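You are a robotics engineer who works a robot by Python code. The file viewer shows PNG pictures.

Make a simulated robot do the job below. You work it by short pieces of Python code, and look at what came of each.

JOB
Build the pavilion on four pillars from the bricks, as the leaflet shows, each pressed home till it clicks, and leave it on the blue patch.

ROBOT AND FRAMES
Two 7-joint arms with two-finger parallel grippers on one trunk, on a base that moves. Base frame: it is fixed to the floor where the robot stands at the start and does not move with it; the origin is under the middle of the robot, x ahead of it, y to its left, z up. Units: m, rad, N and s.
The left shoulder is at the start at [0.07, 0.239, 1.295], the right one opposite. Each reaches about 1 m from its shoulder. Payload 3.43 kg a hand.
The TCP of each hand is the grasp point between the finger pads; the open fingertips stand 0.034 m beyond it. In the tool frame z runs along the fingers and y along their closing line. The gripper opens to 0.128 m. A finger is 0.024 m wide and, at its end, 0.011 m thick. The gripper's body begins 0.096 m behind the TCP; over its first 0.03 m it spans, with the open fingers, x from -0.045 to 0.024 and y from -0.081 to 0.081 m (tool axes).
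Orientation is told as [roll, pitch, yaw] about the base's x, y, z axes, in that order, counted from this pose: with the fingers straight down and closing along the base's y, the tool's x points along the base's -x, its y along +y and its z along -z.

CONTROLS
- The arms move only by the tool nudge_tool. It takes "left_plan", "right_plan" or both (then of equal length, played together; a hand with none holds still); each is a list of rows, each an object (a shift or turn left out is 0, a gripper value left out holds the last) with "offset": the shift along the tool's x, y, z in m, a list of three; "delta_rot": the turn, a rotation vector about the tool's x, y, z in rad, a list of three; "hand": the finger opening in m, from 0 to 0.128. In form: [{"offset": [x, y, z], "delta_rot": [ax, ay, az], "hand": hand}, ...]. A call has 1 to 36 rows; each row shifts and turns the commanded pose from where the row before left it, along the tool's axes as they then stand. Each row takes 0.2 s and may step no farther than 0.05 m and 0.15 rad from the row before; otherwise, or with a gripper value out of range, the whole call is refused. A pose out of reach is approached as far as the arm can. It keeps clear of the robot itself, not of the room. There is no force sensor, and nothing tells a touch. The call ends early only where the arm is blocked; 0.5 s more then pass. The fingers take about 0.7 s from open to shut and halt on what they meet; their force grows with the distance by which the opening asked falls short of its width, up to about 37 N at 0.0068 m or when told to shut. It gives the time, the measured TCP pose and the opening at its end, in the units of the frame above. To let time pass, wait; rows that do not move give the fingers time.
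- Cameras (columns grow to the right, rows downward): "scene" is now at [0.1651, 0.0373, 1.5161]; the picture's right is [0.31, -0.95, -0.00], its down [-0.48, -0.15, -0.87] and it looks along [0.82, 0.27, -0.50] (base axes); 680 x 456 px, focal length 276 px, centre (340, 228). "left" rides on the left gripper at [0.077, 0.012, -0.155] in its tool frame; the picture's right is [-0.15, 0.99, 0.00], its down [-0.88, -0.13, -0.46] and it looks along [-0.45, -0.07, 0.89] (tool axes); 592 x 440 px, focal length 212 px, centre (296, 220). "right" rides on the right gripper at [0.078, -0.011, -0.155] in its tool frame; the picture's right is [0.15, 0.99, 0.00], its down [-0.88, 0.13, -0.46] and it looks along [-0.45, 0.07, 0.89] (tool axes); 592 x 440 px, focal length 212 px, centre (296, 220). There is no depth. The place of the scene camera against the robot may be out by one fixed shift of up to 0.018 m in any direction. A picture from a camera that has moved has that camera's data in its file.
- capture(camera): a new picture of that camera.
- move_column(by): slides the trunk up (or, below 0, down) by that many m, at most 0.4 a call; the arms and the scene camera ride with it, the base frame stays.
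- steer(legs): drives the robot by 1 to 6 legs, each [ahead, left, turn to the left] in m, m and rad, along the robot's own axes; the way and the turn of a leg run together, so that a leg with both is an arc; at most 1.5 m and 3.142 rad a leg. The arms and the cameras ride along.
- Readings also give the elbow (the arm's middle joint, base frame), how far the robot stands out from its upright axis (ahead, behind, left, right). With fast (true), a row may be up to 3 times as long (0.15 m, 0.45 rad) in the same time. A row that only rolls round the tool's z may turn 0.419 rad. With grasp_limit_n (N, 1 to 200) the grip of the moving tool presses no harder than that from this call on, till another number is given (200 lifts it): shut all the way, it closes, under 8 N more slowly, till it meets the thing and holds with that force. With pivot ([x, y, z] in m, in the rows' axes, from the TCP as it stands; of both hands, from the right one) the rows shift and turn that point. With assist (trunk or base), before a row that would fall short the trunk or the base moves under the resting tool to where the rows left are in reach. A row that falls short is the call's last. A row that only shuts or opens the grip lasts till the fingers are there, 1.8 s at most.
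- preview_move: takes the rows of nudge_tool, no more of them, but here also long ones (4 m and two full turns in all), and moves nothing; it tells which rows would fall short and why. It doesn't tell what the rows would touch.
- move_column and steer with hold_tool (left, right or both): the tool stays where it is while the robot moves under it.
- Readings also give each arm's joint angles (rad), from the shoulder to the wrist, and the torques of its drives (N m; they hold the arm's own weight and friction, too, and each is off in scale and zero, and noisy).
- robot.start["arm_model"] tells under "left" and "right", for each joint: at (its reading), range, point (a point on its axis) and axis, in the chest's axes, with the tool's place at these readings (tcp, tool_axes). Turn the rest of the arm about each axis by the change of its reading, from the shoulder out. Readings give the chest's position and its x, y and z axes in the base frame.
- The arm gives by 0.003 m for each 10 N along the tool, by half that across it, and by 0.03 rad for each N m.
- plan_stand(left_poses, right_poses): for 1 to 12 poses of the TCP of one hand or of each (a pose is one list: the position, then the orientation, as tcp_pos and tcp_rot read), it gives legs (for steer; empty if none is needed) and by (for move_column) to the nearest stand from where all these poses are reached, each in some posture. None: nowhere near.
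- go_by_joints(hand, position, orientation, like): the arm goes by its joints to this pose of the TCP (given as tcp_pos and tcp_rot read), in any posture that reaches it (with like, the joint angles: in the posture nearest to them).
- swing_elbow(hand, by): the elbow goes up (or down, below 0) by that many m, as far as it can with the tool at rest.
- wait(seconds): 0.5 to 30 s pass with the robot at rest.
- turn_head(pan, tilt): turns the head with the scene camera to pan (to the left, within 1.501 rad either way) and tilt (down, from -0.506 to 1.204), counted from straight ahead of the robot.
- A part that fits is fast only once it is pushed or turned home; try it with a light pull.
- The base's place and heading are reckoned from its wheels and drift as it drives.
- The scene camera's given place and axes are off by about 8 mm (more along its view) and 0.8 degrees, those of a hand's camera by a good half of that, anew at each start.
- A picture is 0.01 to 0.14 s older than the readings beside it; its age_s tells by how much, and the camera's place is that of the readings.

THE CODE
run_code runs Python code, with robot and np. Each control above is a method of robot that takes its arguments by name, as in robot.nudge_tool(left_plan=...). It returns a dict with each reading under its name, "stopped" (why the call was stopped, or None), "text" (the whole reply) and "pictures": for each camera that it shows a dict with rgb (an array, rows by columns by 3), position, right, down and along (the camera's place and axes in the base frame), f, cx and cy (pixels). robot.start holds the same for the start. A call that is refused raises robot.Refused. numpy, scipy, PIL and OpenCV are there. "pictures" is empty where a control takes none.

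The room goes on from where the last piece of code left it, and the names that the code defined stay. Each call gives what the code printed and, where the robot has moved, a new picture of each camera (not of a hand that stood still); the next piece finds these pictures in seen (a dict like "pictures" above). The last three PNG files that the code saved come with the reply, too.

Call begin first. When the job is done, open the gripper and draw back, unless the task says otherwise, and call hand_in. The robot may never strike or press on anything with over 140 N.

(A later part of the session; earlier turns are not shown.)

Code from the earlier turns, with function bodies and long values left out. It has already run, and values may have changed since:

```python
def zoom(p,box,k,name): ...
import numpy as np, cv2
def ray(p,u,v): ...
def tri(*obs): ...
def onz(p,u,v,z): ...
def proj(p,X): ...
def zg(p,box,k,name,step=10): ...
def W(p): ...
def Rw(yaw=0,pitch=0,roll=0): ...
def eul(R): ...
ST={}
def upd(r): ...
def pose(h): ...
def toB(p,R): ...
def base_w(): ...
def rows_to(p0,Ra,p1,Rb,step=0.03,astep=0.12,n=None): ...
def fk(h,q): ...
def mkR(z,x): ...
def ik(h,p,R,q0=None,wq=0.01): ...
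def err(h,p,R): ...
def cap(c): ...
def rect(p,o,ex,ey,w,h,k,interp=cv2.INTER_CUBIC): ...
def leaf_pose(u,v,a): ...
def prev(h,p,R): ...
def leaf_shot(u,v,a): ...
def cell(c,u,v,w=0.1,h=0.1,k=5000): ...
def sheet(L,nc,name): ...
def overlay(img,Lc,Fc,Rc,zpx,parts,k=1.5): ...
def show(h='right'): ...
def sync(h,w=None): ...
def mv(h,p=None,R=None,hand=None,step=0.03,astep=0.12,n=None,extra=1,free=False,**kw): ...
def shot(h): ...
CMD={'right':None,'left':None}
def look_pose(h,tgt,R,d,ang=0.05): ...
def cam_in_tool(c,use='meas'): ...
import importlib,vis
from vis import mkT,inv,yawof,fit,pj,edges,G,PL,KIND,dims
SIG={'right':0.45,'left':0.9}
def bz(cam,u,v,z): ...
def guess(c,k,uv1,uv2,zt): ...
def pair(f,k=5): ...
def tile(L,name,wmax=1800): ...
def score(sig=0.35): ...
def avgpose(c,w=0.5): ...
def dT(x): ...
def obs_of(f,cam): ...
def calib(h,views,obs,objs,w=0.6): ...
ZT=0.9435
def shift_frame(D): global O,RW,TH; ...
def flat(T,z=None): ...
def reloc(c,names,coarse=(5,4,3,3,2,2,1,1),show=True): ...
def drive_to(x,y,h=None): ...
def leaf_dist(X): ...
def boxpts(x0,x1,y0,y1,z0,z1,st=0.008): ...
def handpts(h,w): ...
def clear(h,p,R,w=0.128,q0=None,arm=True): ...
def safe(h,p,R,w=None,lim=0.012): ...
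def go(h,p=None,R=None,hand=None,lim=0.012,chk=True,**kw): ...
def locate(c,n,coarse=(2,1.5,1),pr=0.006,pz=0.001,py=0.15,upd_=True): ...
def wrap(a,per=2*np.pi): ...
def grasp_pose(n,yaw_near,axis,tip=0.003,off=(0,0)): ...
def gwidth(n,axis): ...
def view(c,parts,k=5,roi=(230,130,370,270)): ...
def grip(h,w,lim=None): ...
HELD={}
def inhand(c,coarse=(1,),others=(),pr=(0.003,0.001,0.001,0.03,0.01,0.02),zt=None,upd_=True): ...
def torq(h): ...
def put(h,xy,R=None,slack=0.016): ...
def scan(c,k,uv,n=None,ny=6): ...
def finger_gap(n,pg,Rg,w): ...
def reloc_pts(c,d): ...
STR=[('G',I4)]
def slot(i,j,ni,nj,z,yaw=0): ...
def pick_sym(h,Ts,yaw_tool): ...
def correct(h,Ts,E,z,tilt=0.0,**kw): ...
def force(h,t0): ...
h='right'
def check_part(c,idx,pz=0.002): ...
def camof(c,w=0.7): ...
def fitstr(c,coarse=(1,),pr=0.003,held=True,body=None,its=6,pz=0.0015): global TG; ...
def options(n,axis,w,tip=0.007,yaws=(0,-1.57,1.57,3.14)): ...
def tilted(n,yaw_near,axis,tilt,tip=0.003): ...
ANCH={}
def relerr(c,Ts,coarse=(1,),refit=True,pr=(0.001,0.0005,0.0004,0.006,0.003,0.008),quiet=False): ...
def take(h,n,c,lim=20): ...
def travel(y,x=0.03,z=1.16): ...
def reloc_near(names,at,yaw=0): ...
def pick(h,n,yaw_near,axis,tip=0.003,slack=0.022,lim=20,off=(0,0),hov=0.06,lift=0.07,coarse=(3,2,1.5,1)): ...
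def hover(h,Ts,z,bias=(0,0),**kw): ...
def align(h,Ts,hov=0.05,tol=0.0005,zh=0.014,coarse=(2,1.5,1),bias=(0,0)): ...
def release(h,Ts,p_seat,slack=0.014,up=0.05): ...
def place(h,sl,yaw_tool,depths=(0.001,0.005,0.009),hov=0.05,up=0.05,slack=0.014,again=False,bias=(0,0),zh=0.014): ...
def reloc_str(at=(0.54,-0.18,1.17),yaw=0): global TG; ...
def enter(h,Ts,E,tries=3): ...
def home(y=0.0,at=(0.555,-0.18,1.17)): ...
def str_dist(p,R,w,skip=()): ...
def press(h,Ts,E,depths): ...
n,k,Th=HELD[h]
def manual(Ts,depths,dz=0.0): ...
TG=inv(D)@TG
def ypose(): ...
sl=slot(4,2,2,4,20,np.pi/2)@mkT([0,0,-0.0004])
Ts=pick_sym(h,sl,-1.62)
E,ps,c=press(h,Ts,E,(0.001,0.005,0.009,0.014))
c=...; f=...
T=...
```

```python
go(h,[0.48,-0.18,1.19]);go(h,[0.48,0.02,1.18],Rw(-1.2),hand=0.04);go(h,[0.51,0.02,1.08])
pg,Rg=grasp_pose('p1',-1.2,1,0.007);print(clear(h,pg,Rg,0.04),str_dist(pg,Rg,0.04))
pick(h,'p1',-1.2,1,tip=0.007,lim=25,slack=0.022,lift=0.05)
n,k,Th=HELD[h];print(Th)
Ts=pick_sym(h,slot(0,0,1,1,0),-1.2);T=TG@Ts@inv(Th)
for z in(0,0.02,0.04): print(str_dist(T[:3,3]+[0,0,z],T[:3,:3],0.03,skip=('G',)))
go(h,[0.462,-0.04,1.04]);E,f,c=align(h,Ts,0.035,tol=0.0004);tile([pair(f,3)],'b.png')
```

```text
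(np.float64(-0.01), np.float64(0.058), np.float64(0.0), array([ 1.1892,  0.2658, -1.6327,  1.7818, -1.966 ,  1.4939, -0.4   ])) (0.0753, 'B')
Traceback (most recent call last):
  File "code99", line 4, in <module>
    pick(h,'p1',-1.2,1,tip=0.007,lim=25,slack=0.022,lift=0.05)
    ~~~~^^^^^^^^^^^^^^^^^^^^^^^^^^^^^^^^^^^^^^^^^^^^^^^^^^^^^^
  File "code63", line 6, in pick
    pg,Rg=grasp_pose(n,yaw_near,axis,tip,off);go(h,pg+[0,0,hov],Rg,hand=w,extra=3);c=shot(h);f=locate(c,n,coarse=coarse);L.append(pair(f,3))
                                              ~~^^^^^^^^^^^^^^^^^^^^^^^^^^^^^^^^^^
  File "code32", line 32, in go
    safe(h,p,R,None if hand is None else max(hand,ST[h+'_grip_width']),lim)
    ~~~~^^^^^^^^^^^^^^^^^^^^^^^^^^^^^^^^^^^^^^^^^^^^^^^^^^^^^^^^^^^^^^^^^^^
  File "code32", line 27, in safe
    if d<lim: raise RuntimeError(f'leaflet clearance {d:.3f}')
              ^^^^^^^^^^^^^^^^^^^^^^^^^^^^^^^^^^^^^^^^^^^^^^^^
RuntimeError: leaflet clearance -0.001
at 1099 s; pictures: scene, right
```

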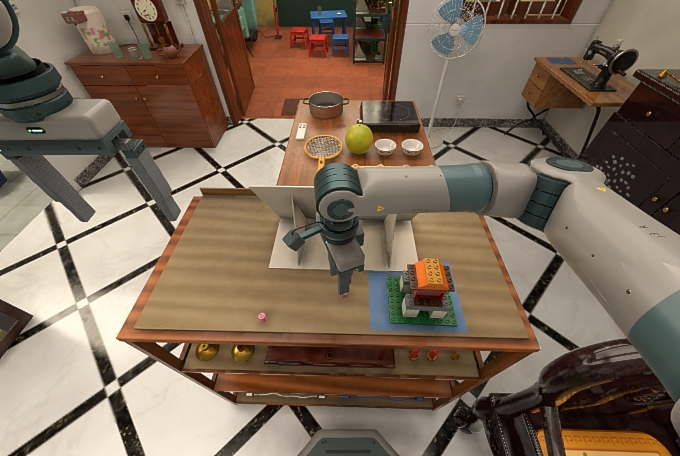

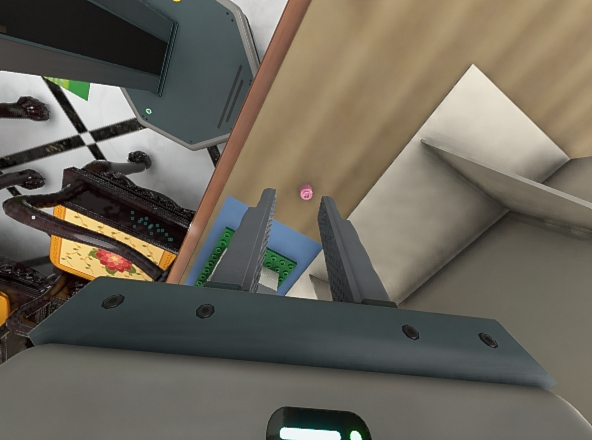

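```python
go(h,[0.50,0.02,1.08],Rw(0))
pick(h,'p1',0.0,1,tip=0.007,lim=25,slack=0.022,lift=0.05)
n,k,Th=HELD[h];print(Th)
go(h,[0.462,0.02,1.04]);go(h,R=Rw(-1.3))
Ts=pick_sym(h,slot(0,0,1,1,0),-1.3);T=TG@Ts@inv(Th)
for z in(0,0.02,0.04): print(str_dist(T[:3,3]+[0,0,z],T[:3,:3],0.03,skip=('G',)))
go(h,[0.462,-0.06,1.035],extra=3);c=shot(h);f=fitstr(c,(2,1.5,1));print(f['q'],TG[:3,3])
hover(h,Ts,0.03,extra=3);c=shot(h);E,f,fh=relerr(c,Ts,(2,1.5,1));tile([pair(f,3),pair(fh,6)],'b.png');print(f['sd']*1000)
```

```text
p1 at [0.531  0.0086 0.9434] yaw -0.302 moved [-0.2  1.1 -0.1] q 0.96
p1 at [0.531  0.0085 0.9431] yaw -0.302 moved [-0.  -0.  -0.3] q 0.94
p1 at [0.5308 0.0077 0.9435] yaw -0.302 moved [-0.3 -0.8  0.4] q 0.93
width 0.0144
in hand [ 0.32  0.34 40.88] zaxis [ 1.3 -1.5] yaw 301.9 q 0.86 w 0.0144
[[-0.9548 -0.2973  0.0013  0.0003]
 [-0.2973  0.9548 -0.0015  0.0003]
 [-0.0008 -0.0019 -1.      0.0409]
 [ 0.      0.      0.      1.    ]]
(0.0055, 'o')
(0.0171, 'g')
(0.0171, 'g')
0.8990540962752527 [ 0.5151 -0.184   0.9435]
in hand [ 0.5   0.33 40.88] zaxis [-1.3 -1.7] yaw 301.9 q 0.88 w 0.0144
  rel mm [ 0.33 -0.36 30.1 ] mrad [0.9 3.  1. ] | plate [ 0.5152 -0.1844  0.9436] -1.6256 q 0.87
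[0.1451 0.0876 0.2335 1.7068 1.2198 1.1247]
at 1116 s; pictures: scene, right, a.png, b.png
```

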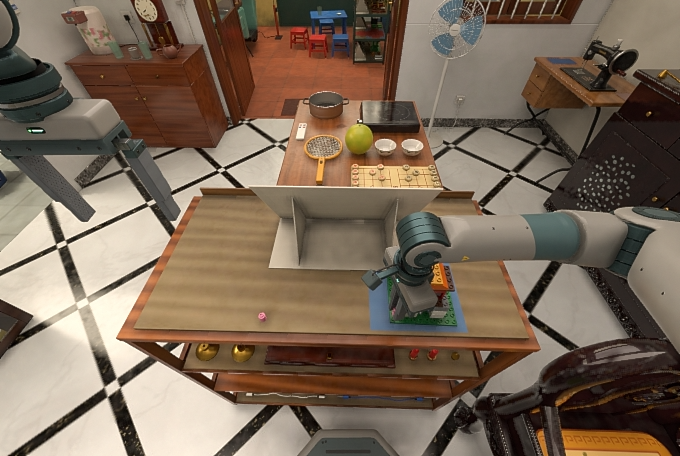

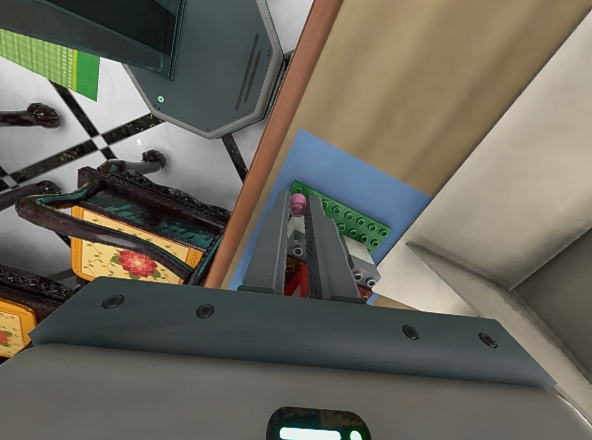

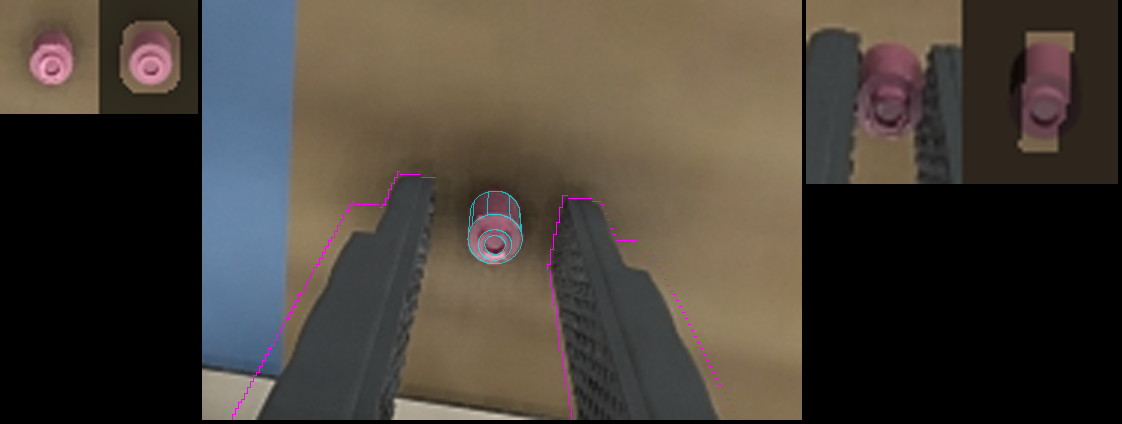

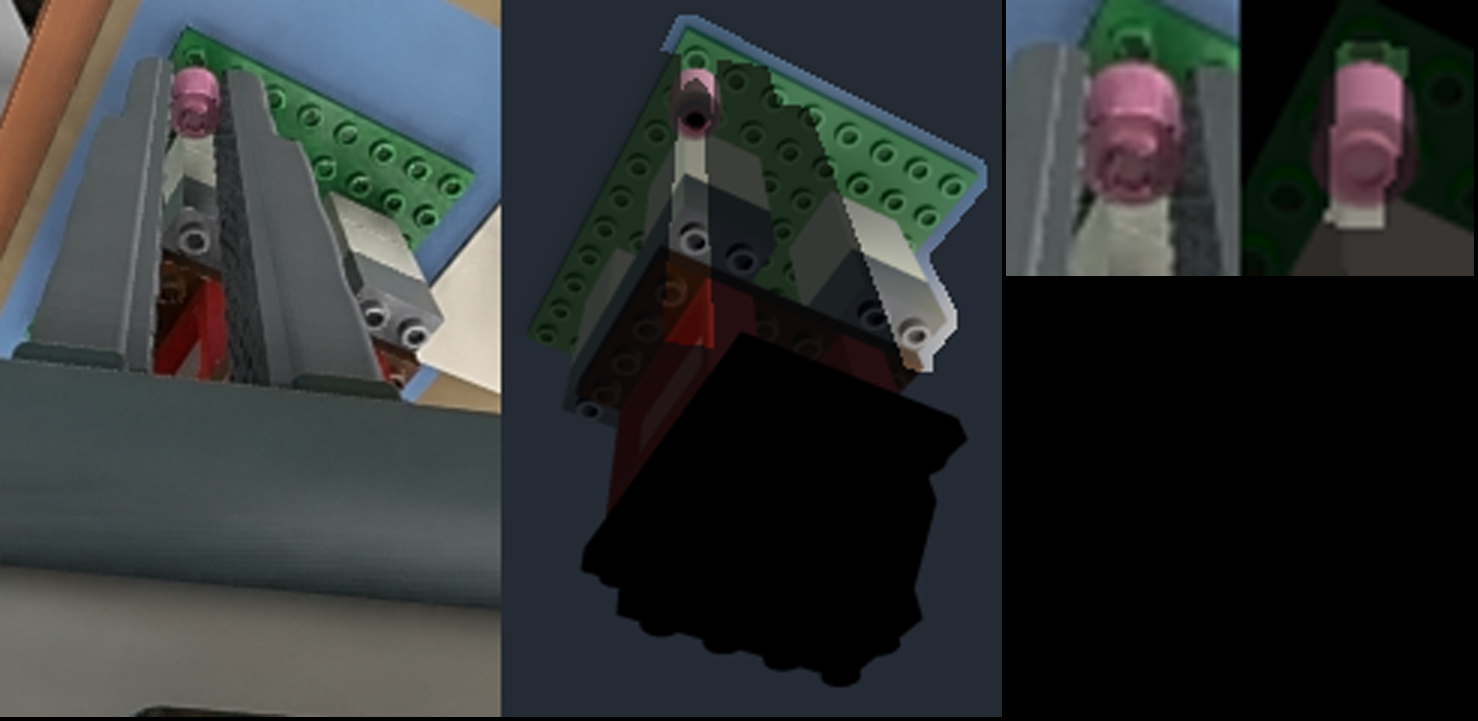

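```python
E,f,c=align(h,Ts,0.025,tol=0.0004,zh=0.010)
E,ps,c=press(h,Ts,E,(0.000,0.002,0.005));LAST=(Ts,ps)
if E[2,3]<0.001:
    c,f,g=release(h,Ts,ps,0.008,0.04);tile([pair(f,3),pair(g,6)],'b.png')
```

```text
in hand [ 0.46  0.3  40.86] zaxis [-1.9 -1.7] yaw 301.9 q 0.89 w 0.0144
  rel mm [ 1.27  0.06 16.5 ] mrad [1.1 4.  0.7] | plate [ 0.5144 -0.1833  0.944 ] -1.6253 q 0.88
in hand [ 0.45  0.32 40.86] zaxis [-1.1 -1.6] yaw 301.9 q 0.87 w 0.0144
  rel mm [-0.47  0.16  8.89] mrad [1.2 2.6 0. ] | plate [ 0.5143 -0.1845  0.9429] -1.6246 q 0.88
  rel mm [-0.32  0.22  5.16] mrad [ 1.  3. -0.] | plate [ 0.5142 -0.1844  0.944 ] -1.6245 q 0.88
  rel mm [-0.93  0.28  3.74] mrad [0.6 4.4 0.3] | plate [ 0.5147 -0.1851  0.9442] -1.6245 q 0.89
  rel mm [-0.58  0.41  4.3 ] mrad [ 0.3  2.2 -0.9] | plate [ 0.514  -0.1845  0.943 ] -1.6236 q 0.88
  rel mm [-0.02 -0.21  4.44] mrad [ 1.1  2.6 -0.3] | plate [ 0.5151 -0.1844  0.9442] -1.6243 q 0.88
  rel mm [ 0.04 -0.03  2.65] mrad [1.4 3.2 0.5] | plate [ 0.5138 -0.185   0.9432] -1.6251 q 0.88
cmd z -0.0 err [ 1.2 -0.   1.2] F [-0.5  0.1  4.9]
in hand [ 0.37  0.27 40.88] zaxis [ 0.6 -1.6] yaw 301.9 q 0.83 w 0.0144
  rel mm [0.14 0.03 0.97] mrad [1.8 2.4 0.1] | plate [ 0.5153 -0.1844  0.9434] -1.6246 q 0.88
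cmd z -2.0 err [0.5 0.4 2.4] F [-0.4  0.4  4.1]
in hand [ 0.39  0.21 40.88] zaxis [ 0.4 -1.7] yaw 301.9 q 0.84 w 0.0144
  rel mm [ 0.1  -0.17 -0.29] mrad [1.3 2.6 0.3] | plate [ 0.5151 -0.184   0.9441] -1.6245 q 0.88
cmd z -5.0 err [0.5 0.4 5.1] F [-0.9 -0.1  9.6]
in hand [ 0.46  0.24 40.88] zaxis [ 0.3 -1.7] yaw 301.9 q 0.83 w 0.0144
  rel mm [ 0.01 -0.19 -0.56] mrad [2.6 3.5 0.7] | plate [ 0.5151 -0.184   0.9441] -1.6249 q 0.88
  placed p rel mm [-0.14 -0.07 -0.33] mrad [ 4.2 14.4  0. ] sd z 0.93 q 0.91 0.87
at 1130 s; pictures: scene, right, b.png
```

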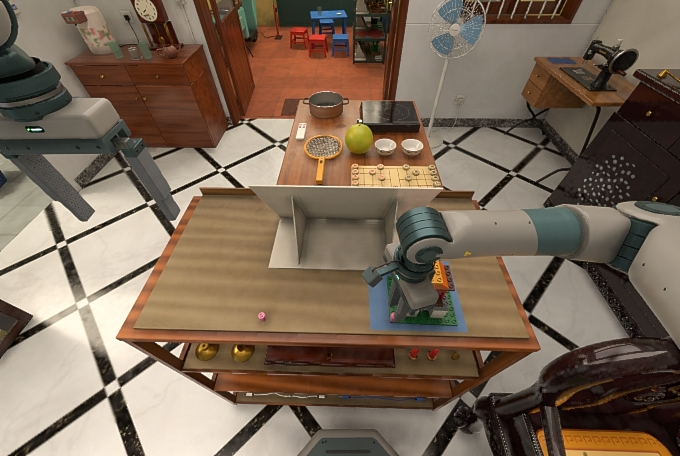

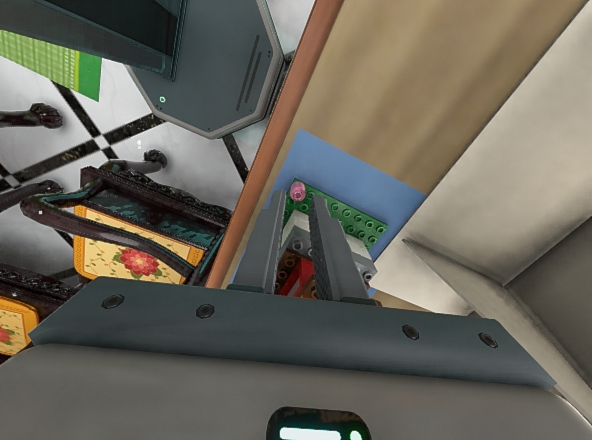

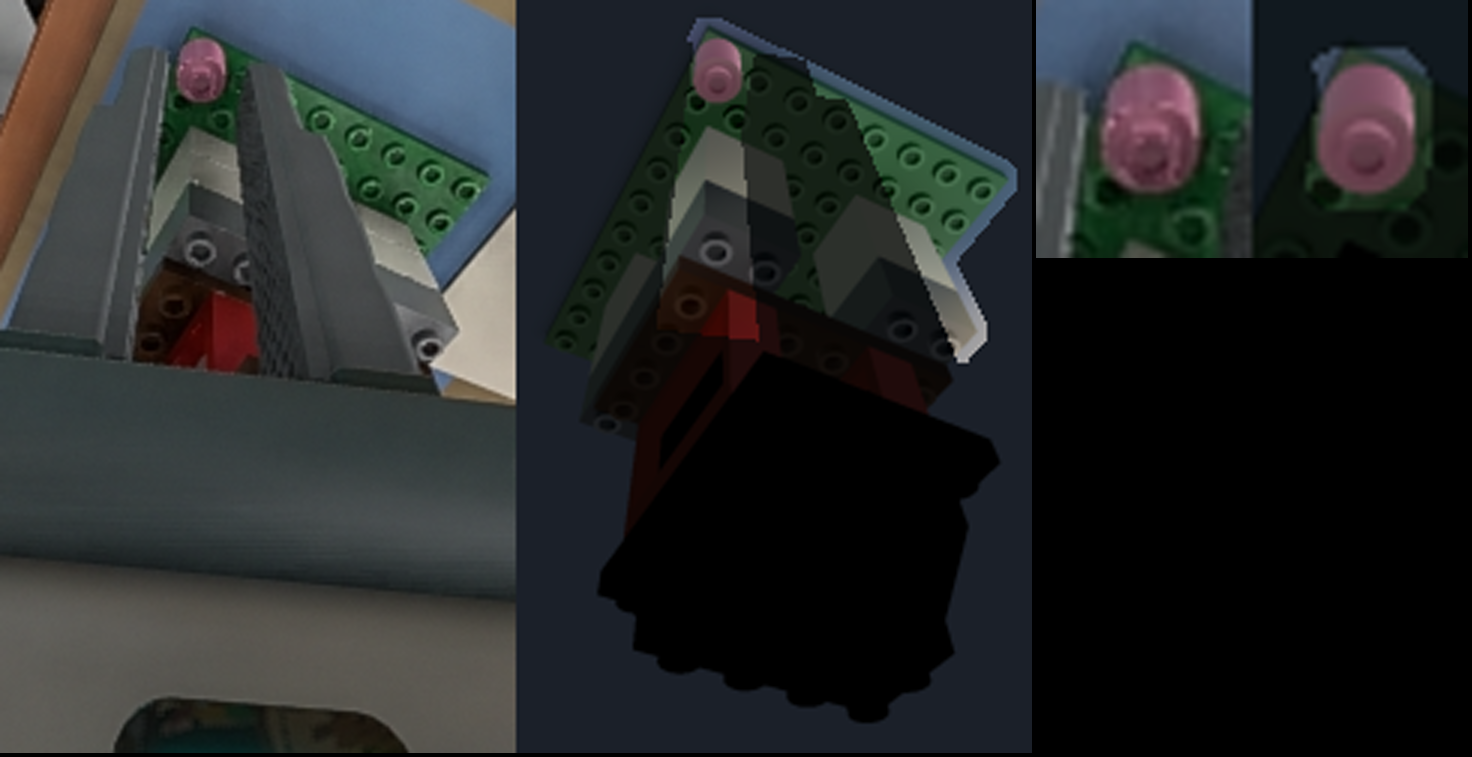

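```python
go(h,[0.462,-0.03,1.04]);go(h,[0.47,0.10,1.07]);go(h,[0.47,0.19,1.07],Rw(0),hand=0.04)
pick(h,'p2',0.0,1,tip=0.007,lim=25,slack=0.022,lift=0.06,coarse=(4,3,2,1.5,1))
n,k,Th=HELD[h]
go(h,[0.47,0.1,1.17]);go(h,[0.455,-0.255,1.17],Rw(-1.9))
Ts=pick_sym(h,slot(9,0,1,1,0),-1.9);T=TG@Ts@inv(Th)
ds=[str_dist(T[:3,3]+[0,0,z],T[:3,:3],0.026,skip=('G',)) for z in(0,0.02,0.04,0.08,0.12,0.16)];print(ds);assert min(d[0] for d in ds)>0.01
hover(h,Ts,0.14,extra=3);c=shot(h);f=fitstr(c,(2,1.5,1));print(f['q'],TG[:3,3])
hover(h,Ts,0.03,step=0.02,extra=3);c=shot(h);E,f,fh=relerr(c,Ts,(2,1.5,1));tile([pair(f,2),pair(fh,6)],'b.png');print(f['sd']*1000)
```

```text
p2 at [0.4677 0.2083 0.9437] yaw 0.001 moved [-2.3  3.3  0.1] q 0.97
p2 at [0.4689 0.207  0.9432] yaw 0.001 moved [ 1.2 -1.3 -0.5] q 0.92
p2 at [0.4691 0.2082 0.9428] yaw 0.001 moved [ 0.2  1.2 -0.4] q 0.94
width 0.0146
in hand [ 0.48  0.44 40.87] zaxis [-1.1  0. ] yaw 3.7 q 0.88 w 0.0146
[(0.0164, 'g'), (0.0164, 'g'), (0.0164, 'g'), (0.0182, 'B'), (0.0234, 'B'), (0.0488, 'o')]
0.8761024759435957 [ 0.5135 -0.1849  0.9435]
in hand [ 0.81  0.63 40.93] zaxis [-0.4  0.2] yaw 3.7 q 0.87 w 0.0146
  rel mm [-0.19 -0.34 30.21] mrad [-2.7 -0.2  1.9] | plate [ 0.5148 -0.1848  0.9437] -1.6255 q 0.80
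[0.0381 0.0325 0.0284 0.2448 0.3064 0.3647]
at 1153 s; pictures: scene, right, a.png, b.png
```

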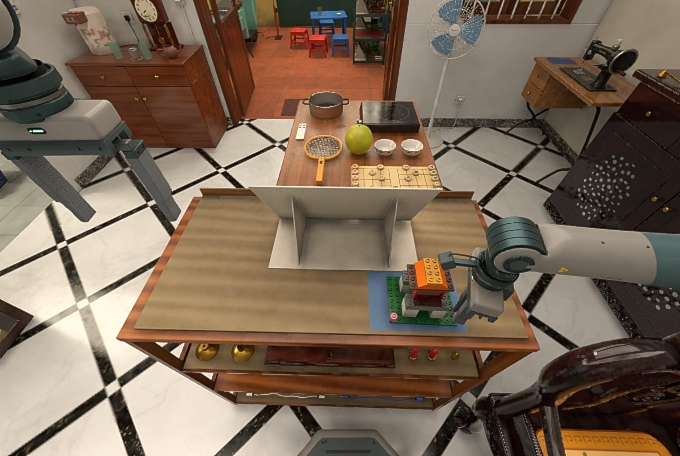

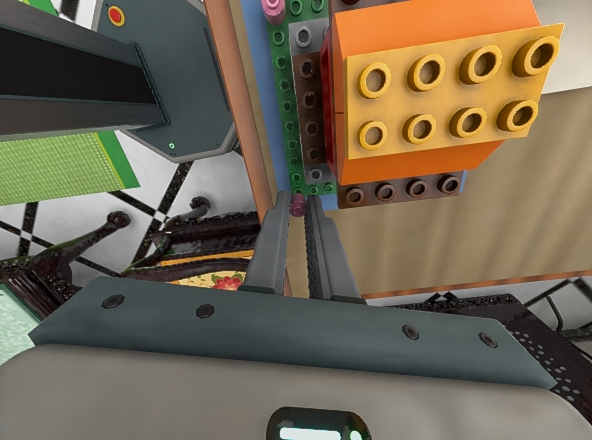

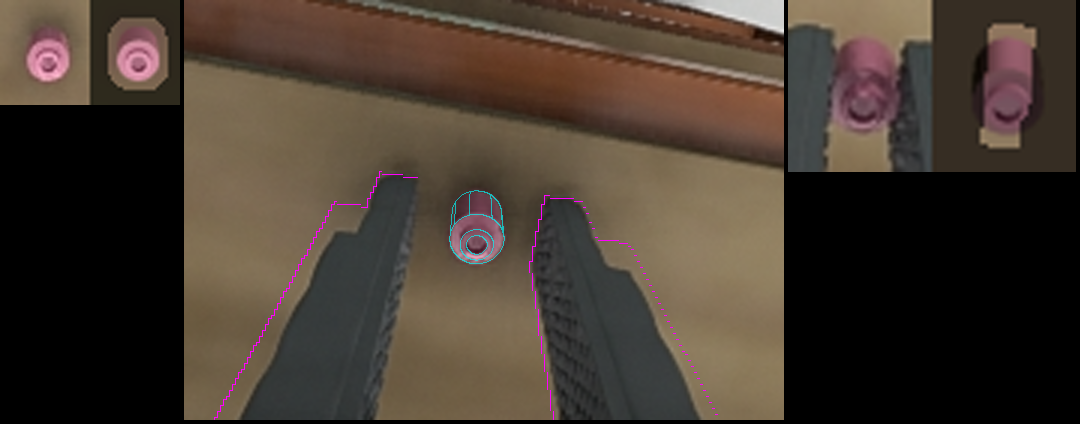

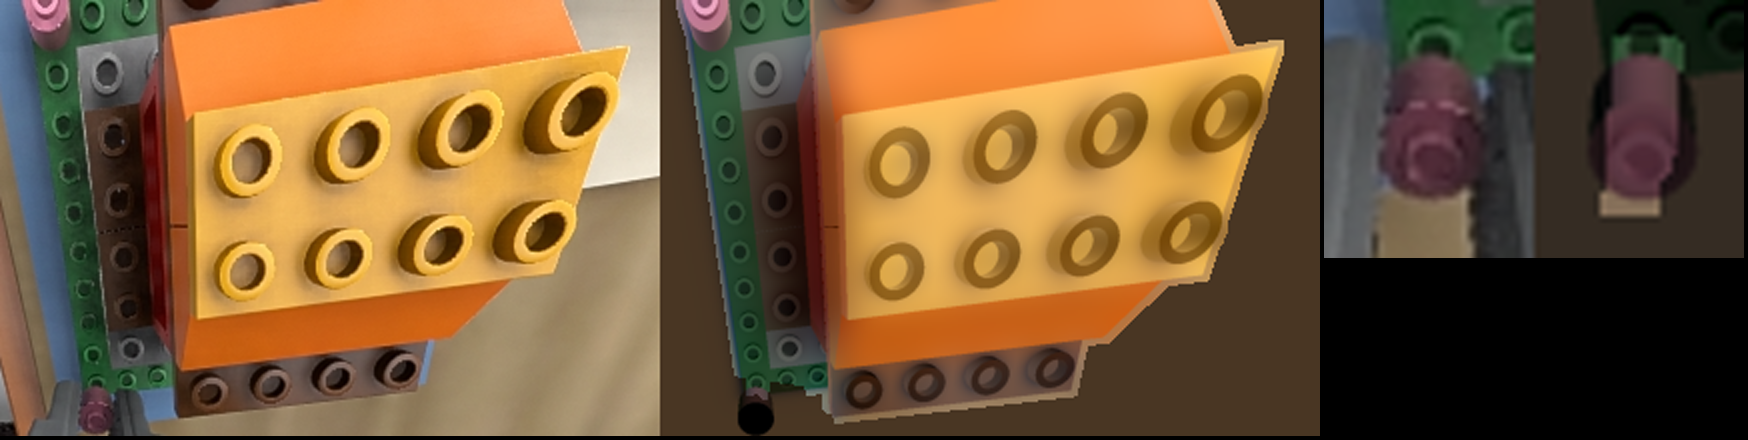

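```python
_fitstr0=fitstr
def fitstr(c,coarse=(1,),pr=0.003,held=True,body=None,its=6,pz=0.0015):
    global TG
    hh=c['h'];cam=camof(c);oth=[(HELD[hh][1],cam['tool']@HELD[hh][2])] if held and hh in HELD else []
    low=[x for x in STR if x[0] in 'Gwgbp'];up=[(k,TG@T) for k,T in STR if k not in 'Gwgbp']
    R=vis.render(dict(cam,tool=None),up,(0,0,592,440),1);mask=1-cv2.dilate((R['pid']>=0).astype(np.uint8),np.ones((13,13),np.uint8))
    f=fit(c['rgb'],cam,low,TG,others=oth,zt=ZT,prior=[pr,pr,pz,.004,.004,.03],coarse=tuple(coarse) if len(coarse)>1 else (1.3,0.8),sig=SIG[hh],its=its,mask=mask)
    if f['q']>0.6: TG=flat(f['T'],ZT)
    return f
E,f,c=align(h,Ts,0.025,tol=0.0004,zh=0.010);tile([pair(f,3)],'a.png')
E,ps,c=press(h,Ts,E,(0.000,0.002,0.005));LAST=(Ts,ps)
if E[2,3]<0.001:
    c,f,g=release(h,Ts,ps,0.008,0.04);tile([pair(f,3),pair(g,6)],'b.png')
```

```text
in hand [ 0.86  0.22 40.95] zaxis [-0.6 -0.3] yaw 3.7 q 0.87 w 0.0146
  rel mm [-0.38 -0.87 16.13] mrad [6.4 3.4 1.3] | plate [ 0.5148 -0.1855  0.9439] -1.6251 q 0.85
in hand [ 0.82  0.34 40.89] zaxis [-0.7 -0.1] yaw 3.7 q 0.89 w 0.0146
  rel mm [0.1  0.94 8.49] mrad [6.5 2.4 1.6] | plate [ 0.5147 -0.1841  0.9435] -1.6254 q 0.82
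  rel mm [-0.   -0.19  4.97] mrad [4.7 3.4 1.3] | plate [ 0.5145 -0.185   0.9443] -1.6251 q 0.82
  rel mm [-0.27 -0.24  2.4 ] mrad [5.6 3.  1.7] | plate [ 0.5146 -0.1857  0.9433] -1.6255 q 0.83
cmd z -0.0 err [-0.3 -0.5  1.8] F [-0.4 -0.9  6.9]
in hand [ 0.79  0.44 40.9 ] zaxis [-0.6  0. ] yaw 3.7 q 0.92 w 0.0146
  rel mm [-0.27 -0.09  2.46] mrad [7.6 2.2 1.8] | plate [ 0.5144 -0.1858  0.9425] -1.6256 q 0.84
cmd z -2.0 err [-0.3 -0.4  3.8] F [-1.1 -1.8 11.7]
in hand [ 0.79  0.47 40.9 ] zaxis [-0.8  0.2] yaw 3.7 q 0.91 w 0.0146
  rel mm [-0.27 -0.07  2.38] mrad [7.4 0.8 2.1] | plate [ 0.5144 -0.1858  0.9433] -1.6252 q 0.84
cmd z -5.0 err [-0.1 -0.3  6.7] F [-2.1 -1.  18.1]
in hand [ 0.85  0.3  40.91] zaxis [ 0.5 -0.1] yaw 3.7 q 0.92 w 0.0146
  rel mm [-0.41 -0.26  2.31] mrad [7.5 0.4 2. ] | plate [ 0.5147 -0.186   0.9433] -1.6261 q 0.83
at 1159 s; pictures: scene, right, a.png
```

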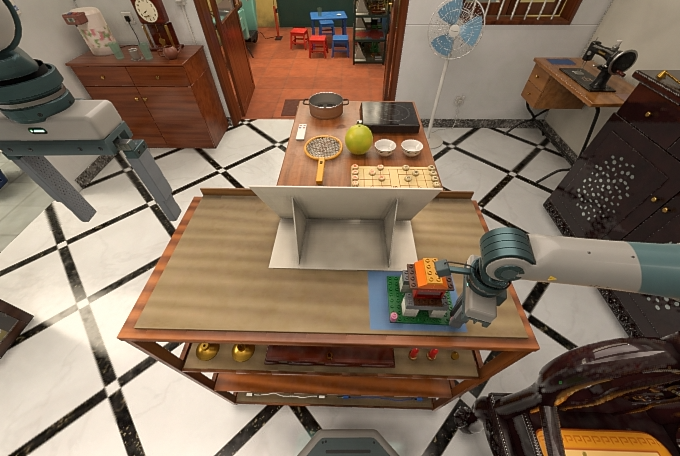

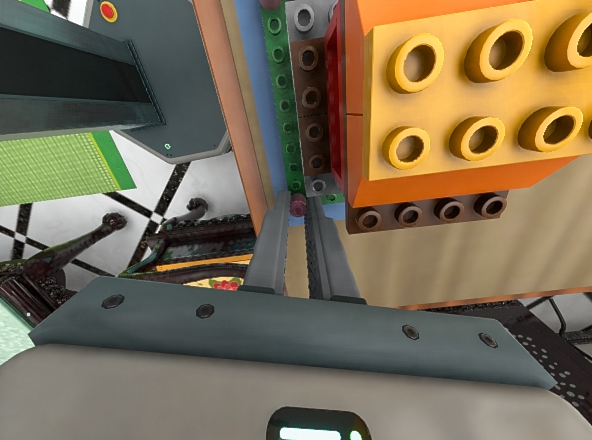

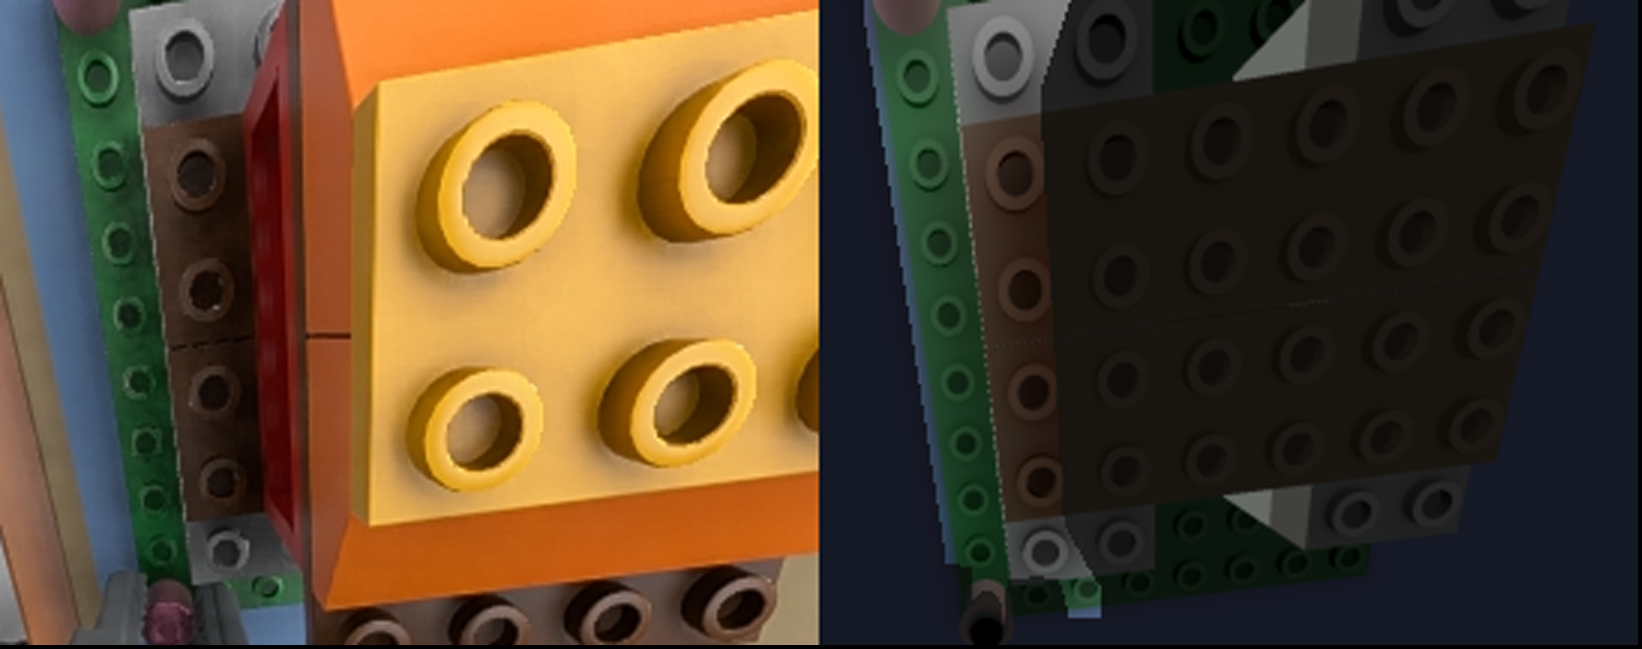

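```python
mv(h,ps+[0,0,0.0065],step=0.003,extra=3);c=shot(h);E,f,fh=relerr(c,Ts,())
Tt=camof(c)['tool'];Sx=inv(Tt)@f['T']@Ts;print('stud in tool',Sx[:3,3]*1000,'held',HELD[h][2][:3,3]*1000)
f2=_fitstr0(c);Sx=inv(Tt)@f2['T']@Ts;print('stud in tool, whole model',Sx[:3,3]*1000,f2['q'])
print(str_dist(*pose(h),0.016,skip=('G',)))
tile([view(c,[(k,f['T']@T) for k,T in STR]+[('p',Tt@HELD[h][2])],14,(268,160,338,230)),cv2.resize(c['rgb'][160:230,268:338],None,fx=12,fy=12,interpolation=cv2.INTER_CUBIC)],'a.png',2000)
```

```text
in hand [ 0.71  0.4  40.9 ] zaxis [-0.9  0. ] yaw 3.7 q 0.90 w 0.0146
  rel mm [0.12 0.26 6.42] mrad [4.3 3.3 1.1] | plate [ 0.5149 -0.185   0.9438] -1.6235 q 0.79
stud in tool [ 0.8117  0.1134 47.3215] held [ 0.7066  0.397  40.9002]
stud in tool, whole model [ 0.695   0.3508 47.7617] 0.7836230140279324
(0.0153, 'w')
at 1161 s; pictures: scene, right, a.png
```

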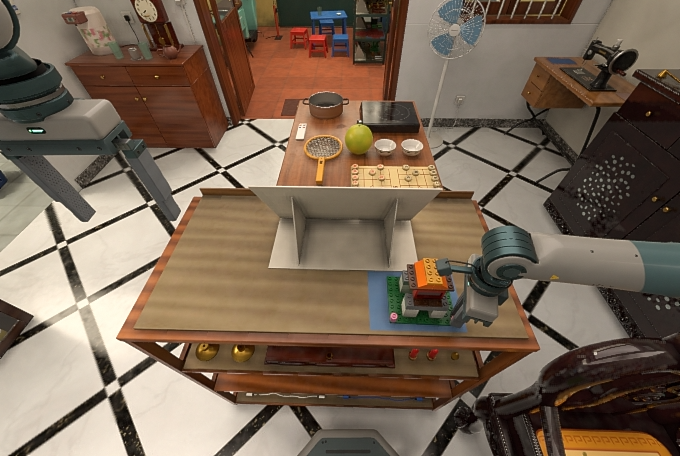

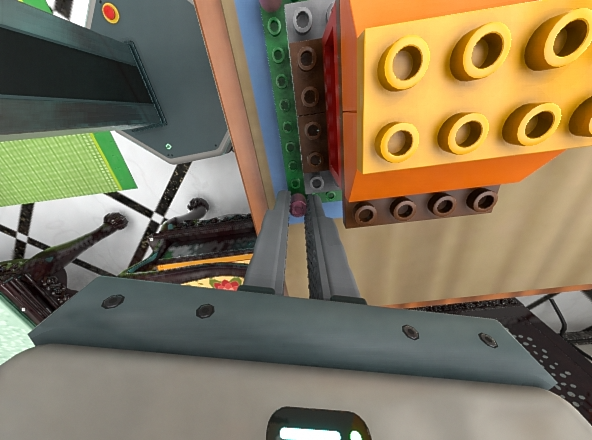

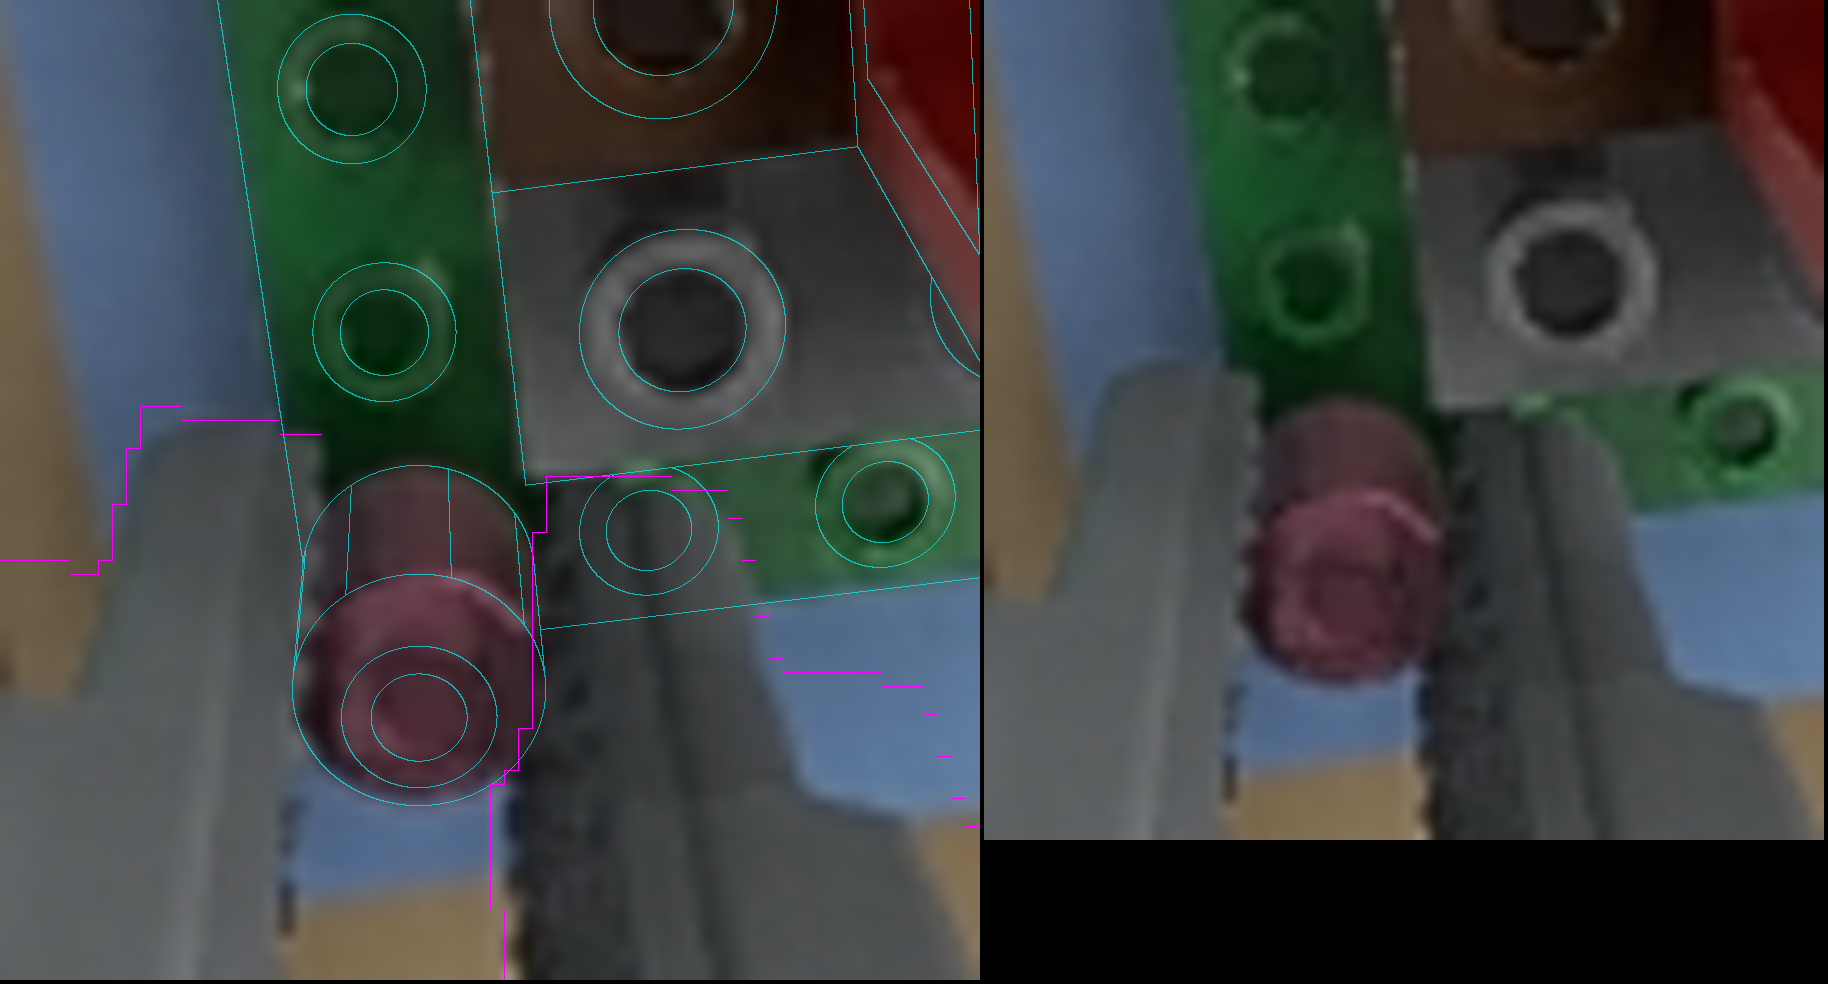

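```python
c=shot(h);E,f,fh=relerr(c,Ts,(),refit=False)
print(c.keys())
from PIL import Image
Image.fromarray(c['rgb']).resize((1184,880),Image.BICUBIC).save('a.png')
tile([pair(f,3)],'b.png')
print(ST[h+'_grip_width'])
```

```text
rel mm [0.11 0.24 6.39] mrad [4.  3.5 1.1] | plate [ 0.5149 -0.185   0.9438] -1.6235 q 0.79
dict_keys(['position', 'right', 'down', 'along', 'f', 'cx', 'cy', 'age_s', 'rgb', 'W', 'h', 'cmd', 'meas', 'grip'])
0.0146
at 1161 s; pictures: a.png, b.png
```

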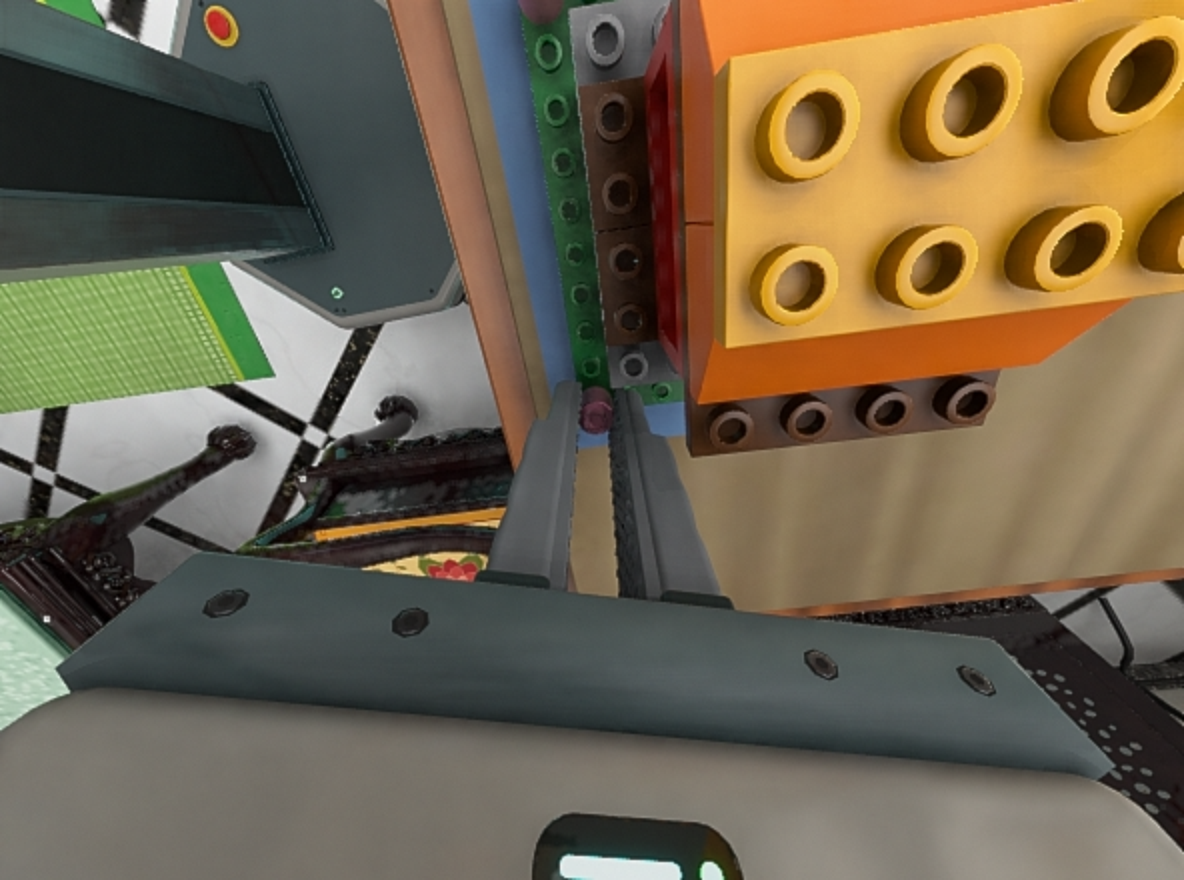

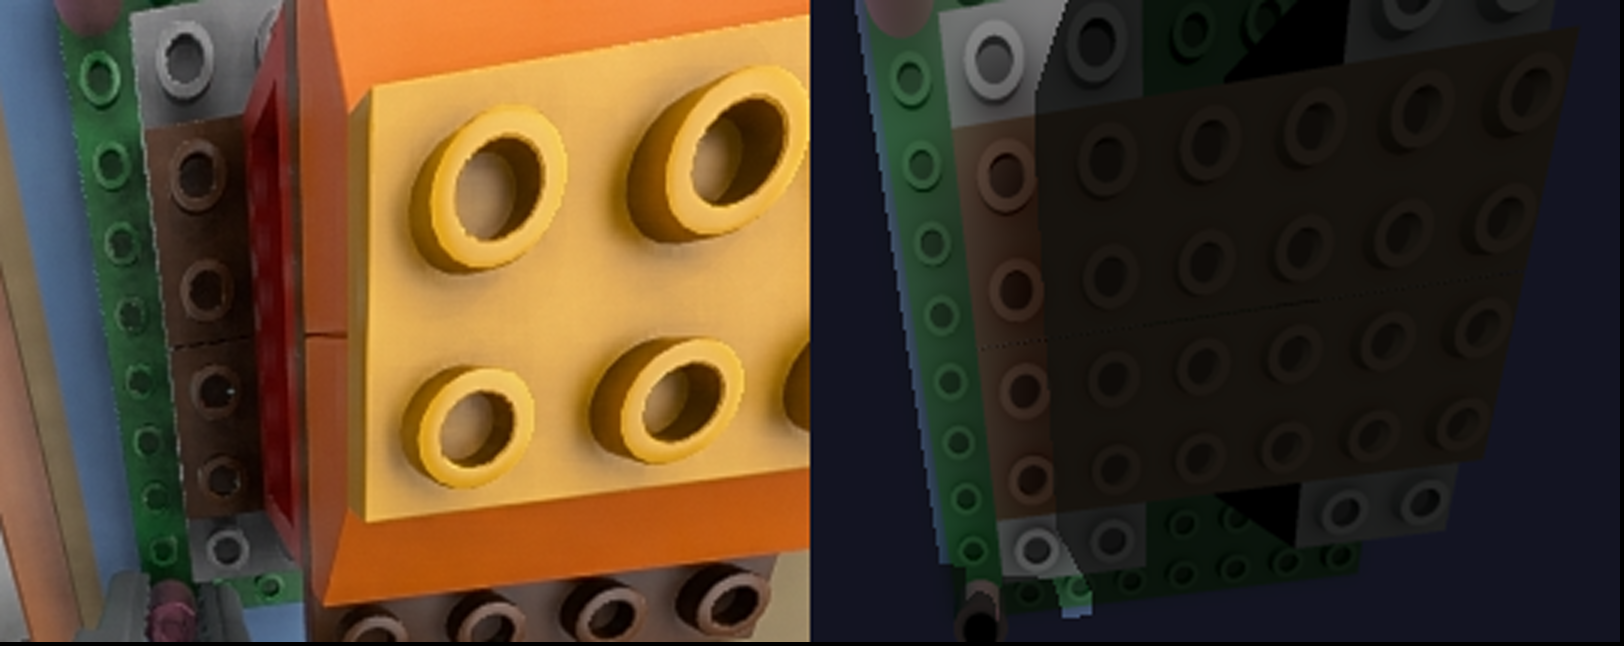

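```python
n,k,Th=HELD[h];Th=Th.copy();Th[0,3]=0.00125;Th[2,3]=0.0396;HELD[h]=(n,k,Th);ANCH[h]=(n,Th.copy())
c=shot(h);E,f,fh=relerr(c,Ts,(),refit=False)
for i in range(2):
    correct(h,Ts,E,0.0058);c=shot(h);E,f,fh=relerr(c,Ts,(),refit=False)
print(CMD[h][0],pose(h)[0])
E,f,ps=manual(Ts,[-0.004,-0.0025,-0.001,0.0005,0.002])
```

```text
rel mm [-0.42  0.22  7.68] mrad [4.  3.4 0.9] | plate [ 0.5149 -0.185   0.9438] -1.6233 q 0.79
  rel mm [-0.5   0.35  5.76] mrad [4.  3.2 2.2] | plate [ 0.5145 -0.1848  0.9441] -1.6246 q 0.78
  rel mm [ 0.62 -0.38  4.96] mrad [4.6 3.6 1.5] | plate [ 0.5148 -0.1845  0.944 ] -1.6239 q 0.84
[ 0.4532 -0.2552  0.9955] [ 0.454  -0.2549  0.995 ]
  rel mm [ 0.62 -0.39  4.97] mrad [4.7 3.6 1.5] | plate [ 0.5148 -0.1845  0.944 ] -1.6239 q 0.84
cmd z 4.0 err [0.6 1.  0.6] F [-0.1 -0.5  0.9]
  rel mm [ 0.47 -0.37  4.29] mrad [6.1 3.6 1.4] | plate [ 0.5146 -0.1841  0.9444] -1.6238 q 0.84
cmd z 2.5 err [ 1.1  0.4 -0.1] F [ 0.6 -0.   1.1]
  rel mm [0.01 0.07 2.82] mrad [6.4 4.4 2.9] | plate [ 0.5146 -0.1849  0.9439] -1.6253 q 0.83
cmd z 1.0 err [1.  0.5 0.9] F [ 0.3 -0.9  3.9]
  rel mm [-0.02  0.03  2.39] mrad [6.  3.  2.9] | plate [ 0.5146 -0.1849  0.9437] -1.6252 q 0.84
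cmd z -0.5 err [0.8 0.7 1. ] F [0.1 0.3 4.7]
  rel mm [-0.02  0.05  0.93] mrad [5.6 5.3 3.5] | plate [ 0.5144 -0.1847  0.9436] -1.6259 q 0.84
cmd z -2.0 err [-1.6  0.6  0.2] F [1.1 0.6 3.4]
  rel mm [ 0.01  0.03 -0.47] mrad [8.4 7.  3.6] | plate [ 0.513  -0.1849  0.9428] -1.6274 q 0.85
at 1166 s; pictures: scene, right
```

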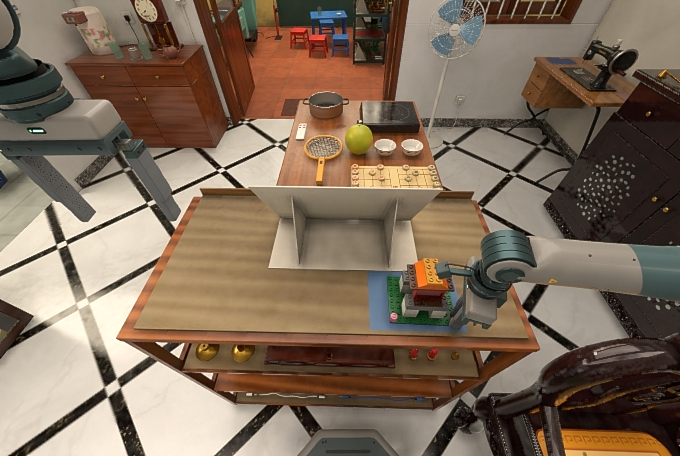

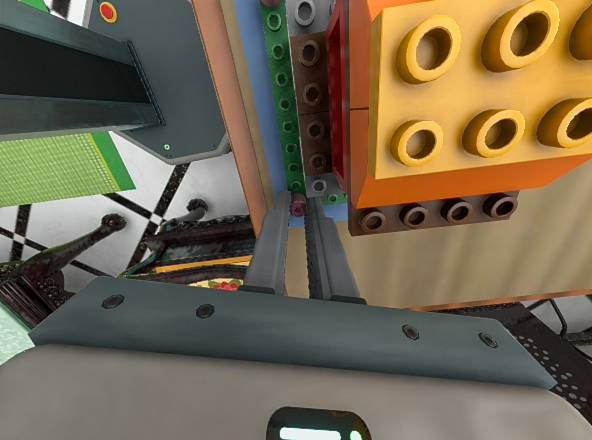

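```python
ps_keep=ps.copy();p0=CMD[h][0].copy();t0=torq(h)
for d in [0.0015,0.003,0.005]:
    mv(h,p0-[0,0,d],step=0.002,extra=2);c=shot(h);print('extra %.1f'%(d*1000),'err',np.round(err(h,*CMD[h])[0],1),'dF',np.round(force(h,t0),1))
    E,f,fh=relerr(c,Ts,(),refit=False)
print(ps_keep)
```

```text
extra 1.5 err [-1.7  0.6  1.6] dF [ 0.1 -1.8  3.2]
  rel mm [-0.02  0.04 -0.56] mrad [9.5 5.6 3.4] | plate [ 0.5125 -0.1847  0.9432] -1.6266 q 0.85
extra 3.0 err [-1.6  0.6  3.1] dF [-1.6 -0.4  5.4]
  rel mm [-0.04  0.03 -0.66] mrad [6.7 6.7 4.4] | plate [ 0.5126 -0.1847  0.9432] -1.6285 q 0.85
extra 5.0 err [-1.6  0.6  5. ] dF [-2.4 -1.6 10.5]
  rel mm [-0.05  0.05 -0.76] mrad [6.  6.8 4.7] | plate [ 0.5124 -0.1846  0.9432] -1.6269 q 0.85
[ 0.4532 -0.2552  0.9901]
at 1168 s; pictures: scene
```

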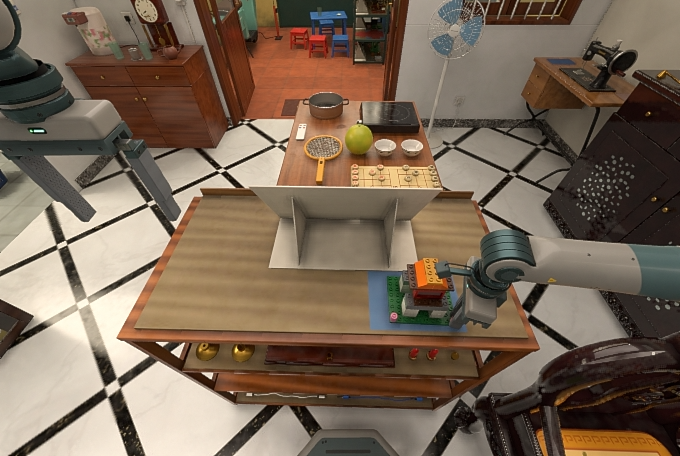

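```python
mv(h,p0-[0,0,0.0075],step=0.002,extra=2);c=shot(h);print('err',np.round(err(h,*CMD[h])[0],1),'dF',np.round(force(h,t0),1));E,f,fh=relerr(c,Ts,(),refit=False)
pz=p0+[-0.001,0.0005,0.0]
mv(h,pz,step=0.003,extra=2);c=shot(h);print('err',np.round(err(h,*CMD[h])[0],1),'dF',np.round(force(h,t0),1));E,f,fh=relerr(c,Ts,(),refit=False)
c,f,g=release(h,Ts,pz,0.008,0.04)
tile([pair(f,3),pair(g,6)],'a.png')
print(pose(h)[0])
```

```text
err [-1.5  0.6  7.5] dF [-3.8 -3.  19.5]
  rel mm [-0.1   0.09 -0.81] mrad [6.2 7.6 5.1] | plate [ 0.5126 -0.1847  0.9433] -1.6272 q 0.85
err [0.4 0.1 1.6] dF [ 0.2 -1.5  1.3]
  rel mm [-0.08  0.11 -0.63] mrad [7.5 5.2 5. ] | plate [ 0.5135 -0.1851  0.944 ] -1.6309 q 0.84
  placed p rel mm [ 0.01 -0.15 -0.01] mrad [-5.4 -2.2 -0. ] sd z 1.03 q 0.89 0.79
[ 0.4521 -0.2552  1.0296]
at 1175 s; pictures: scene, right, a.png
```

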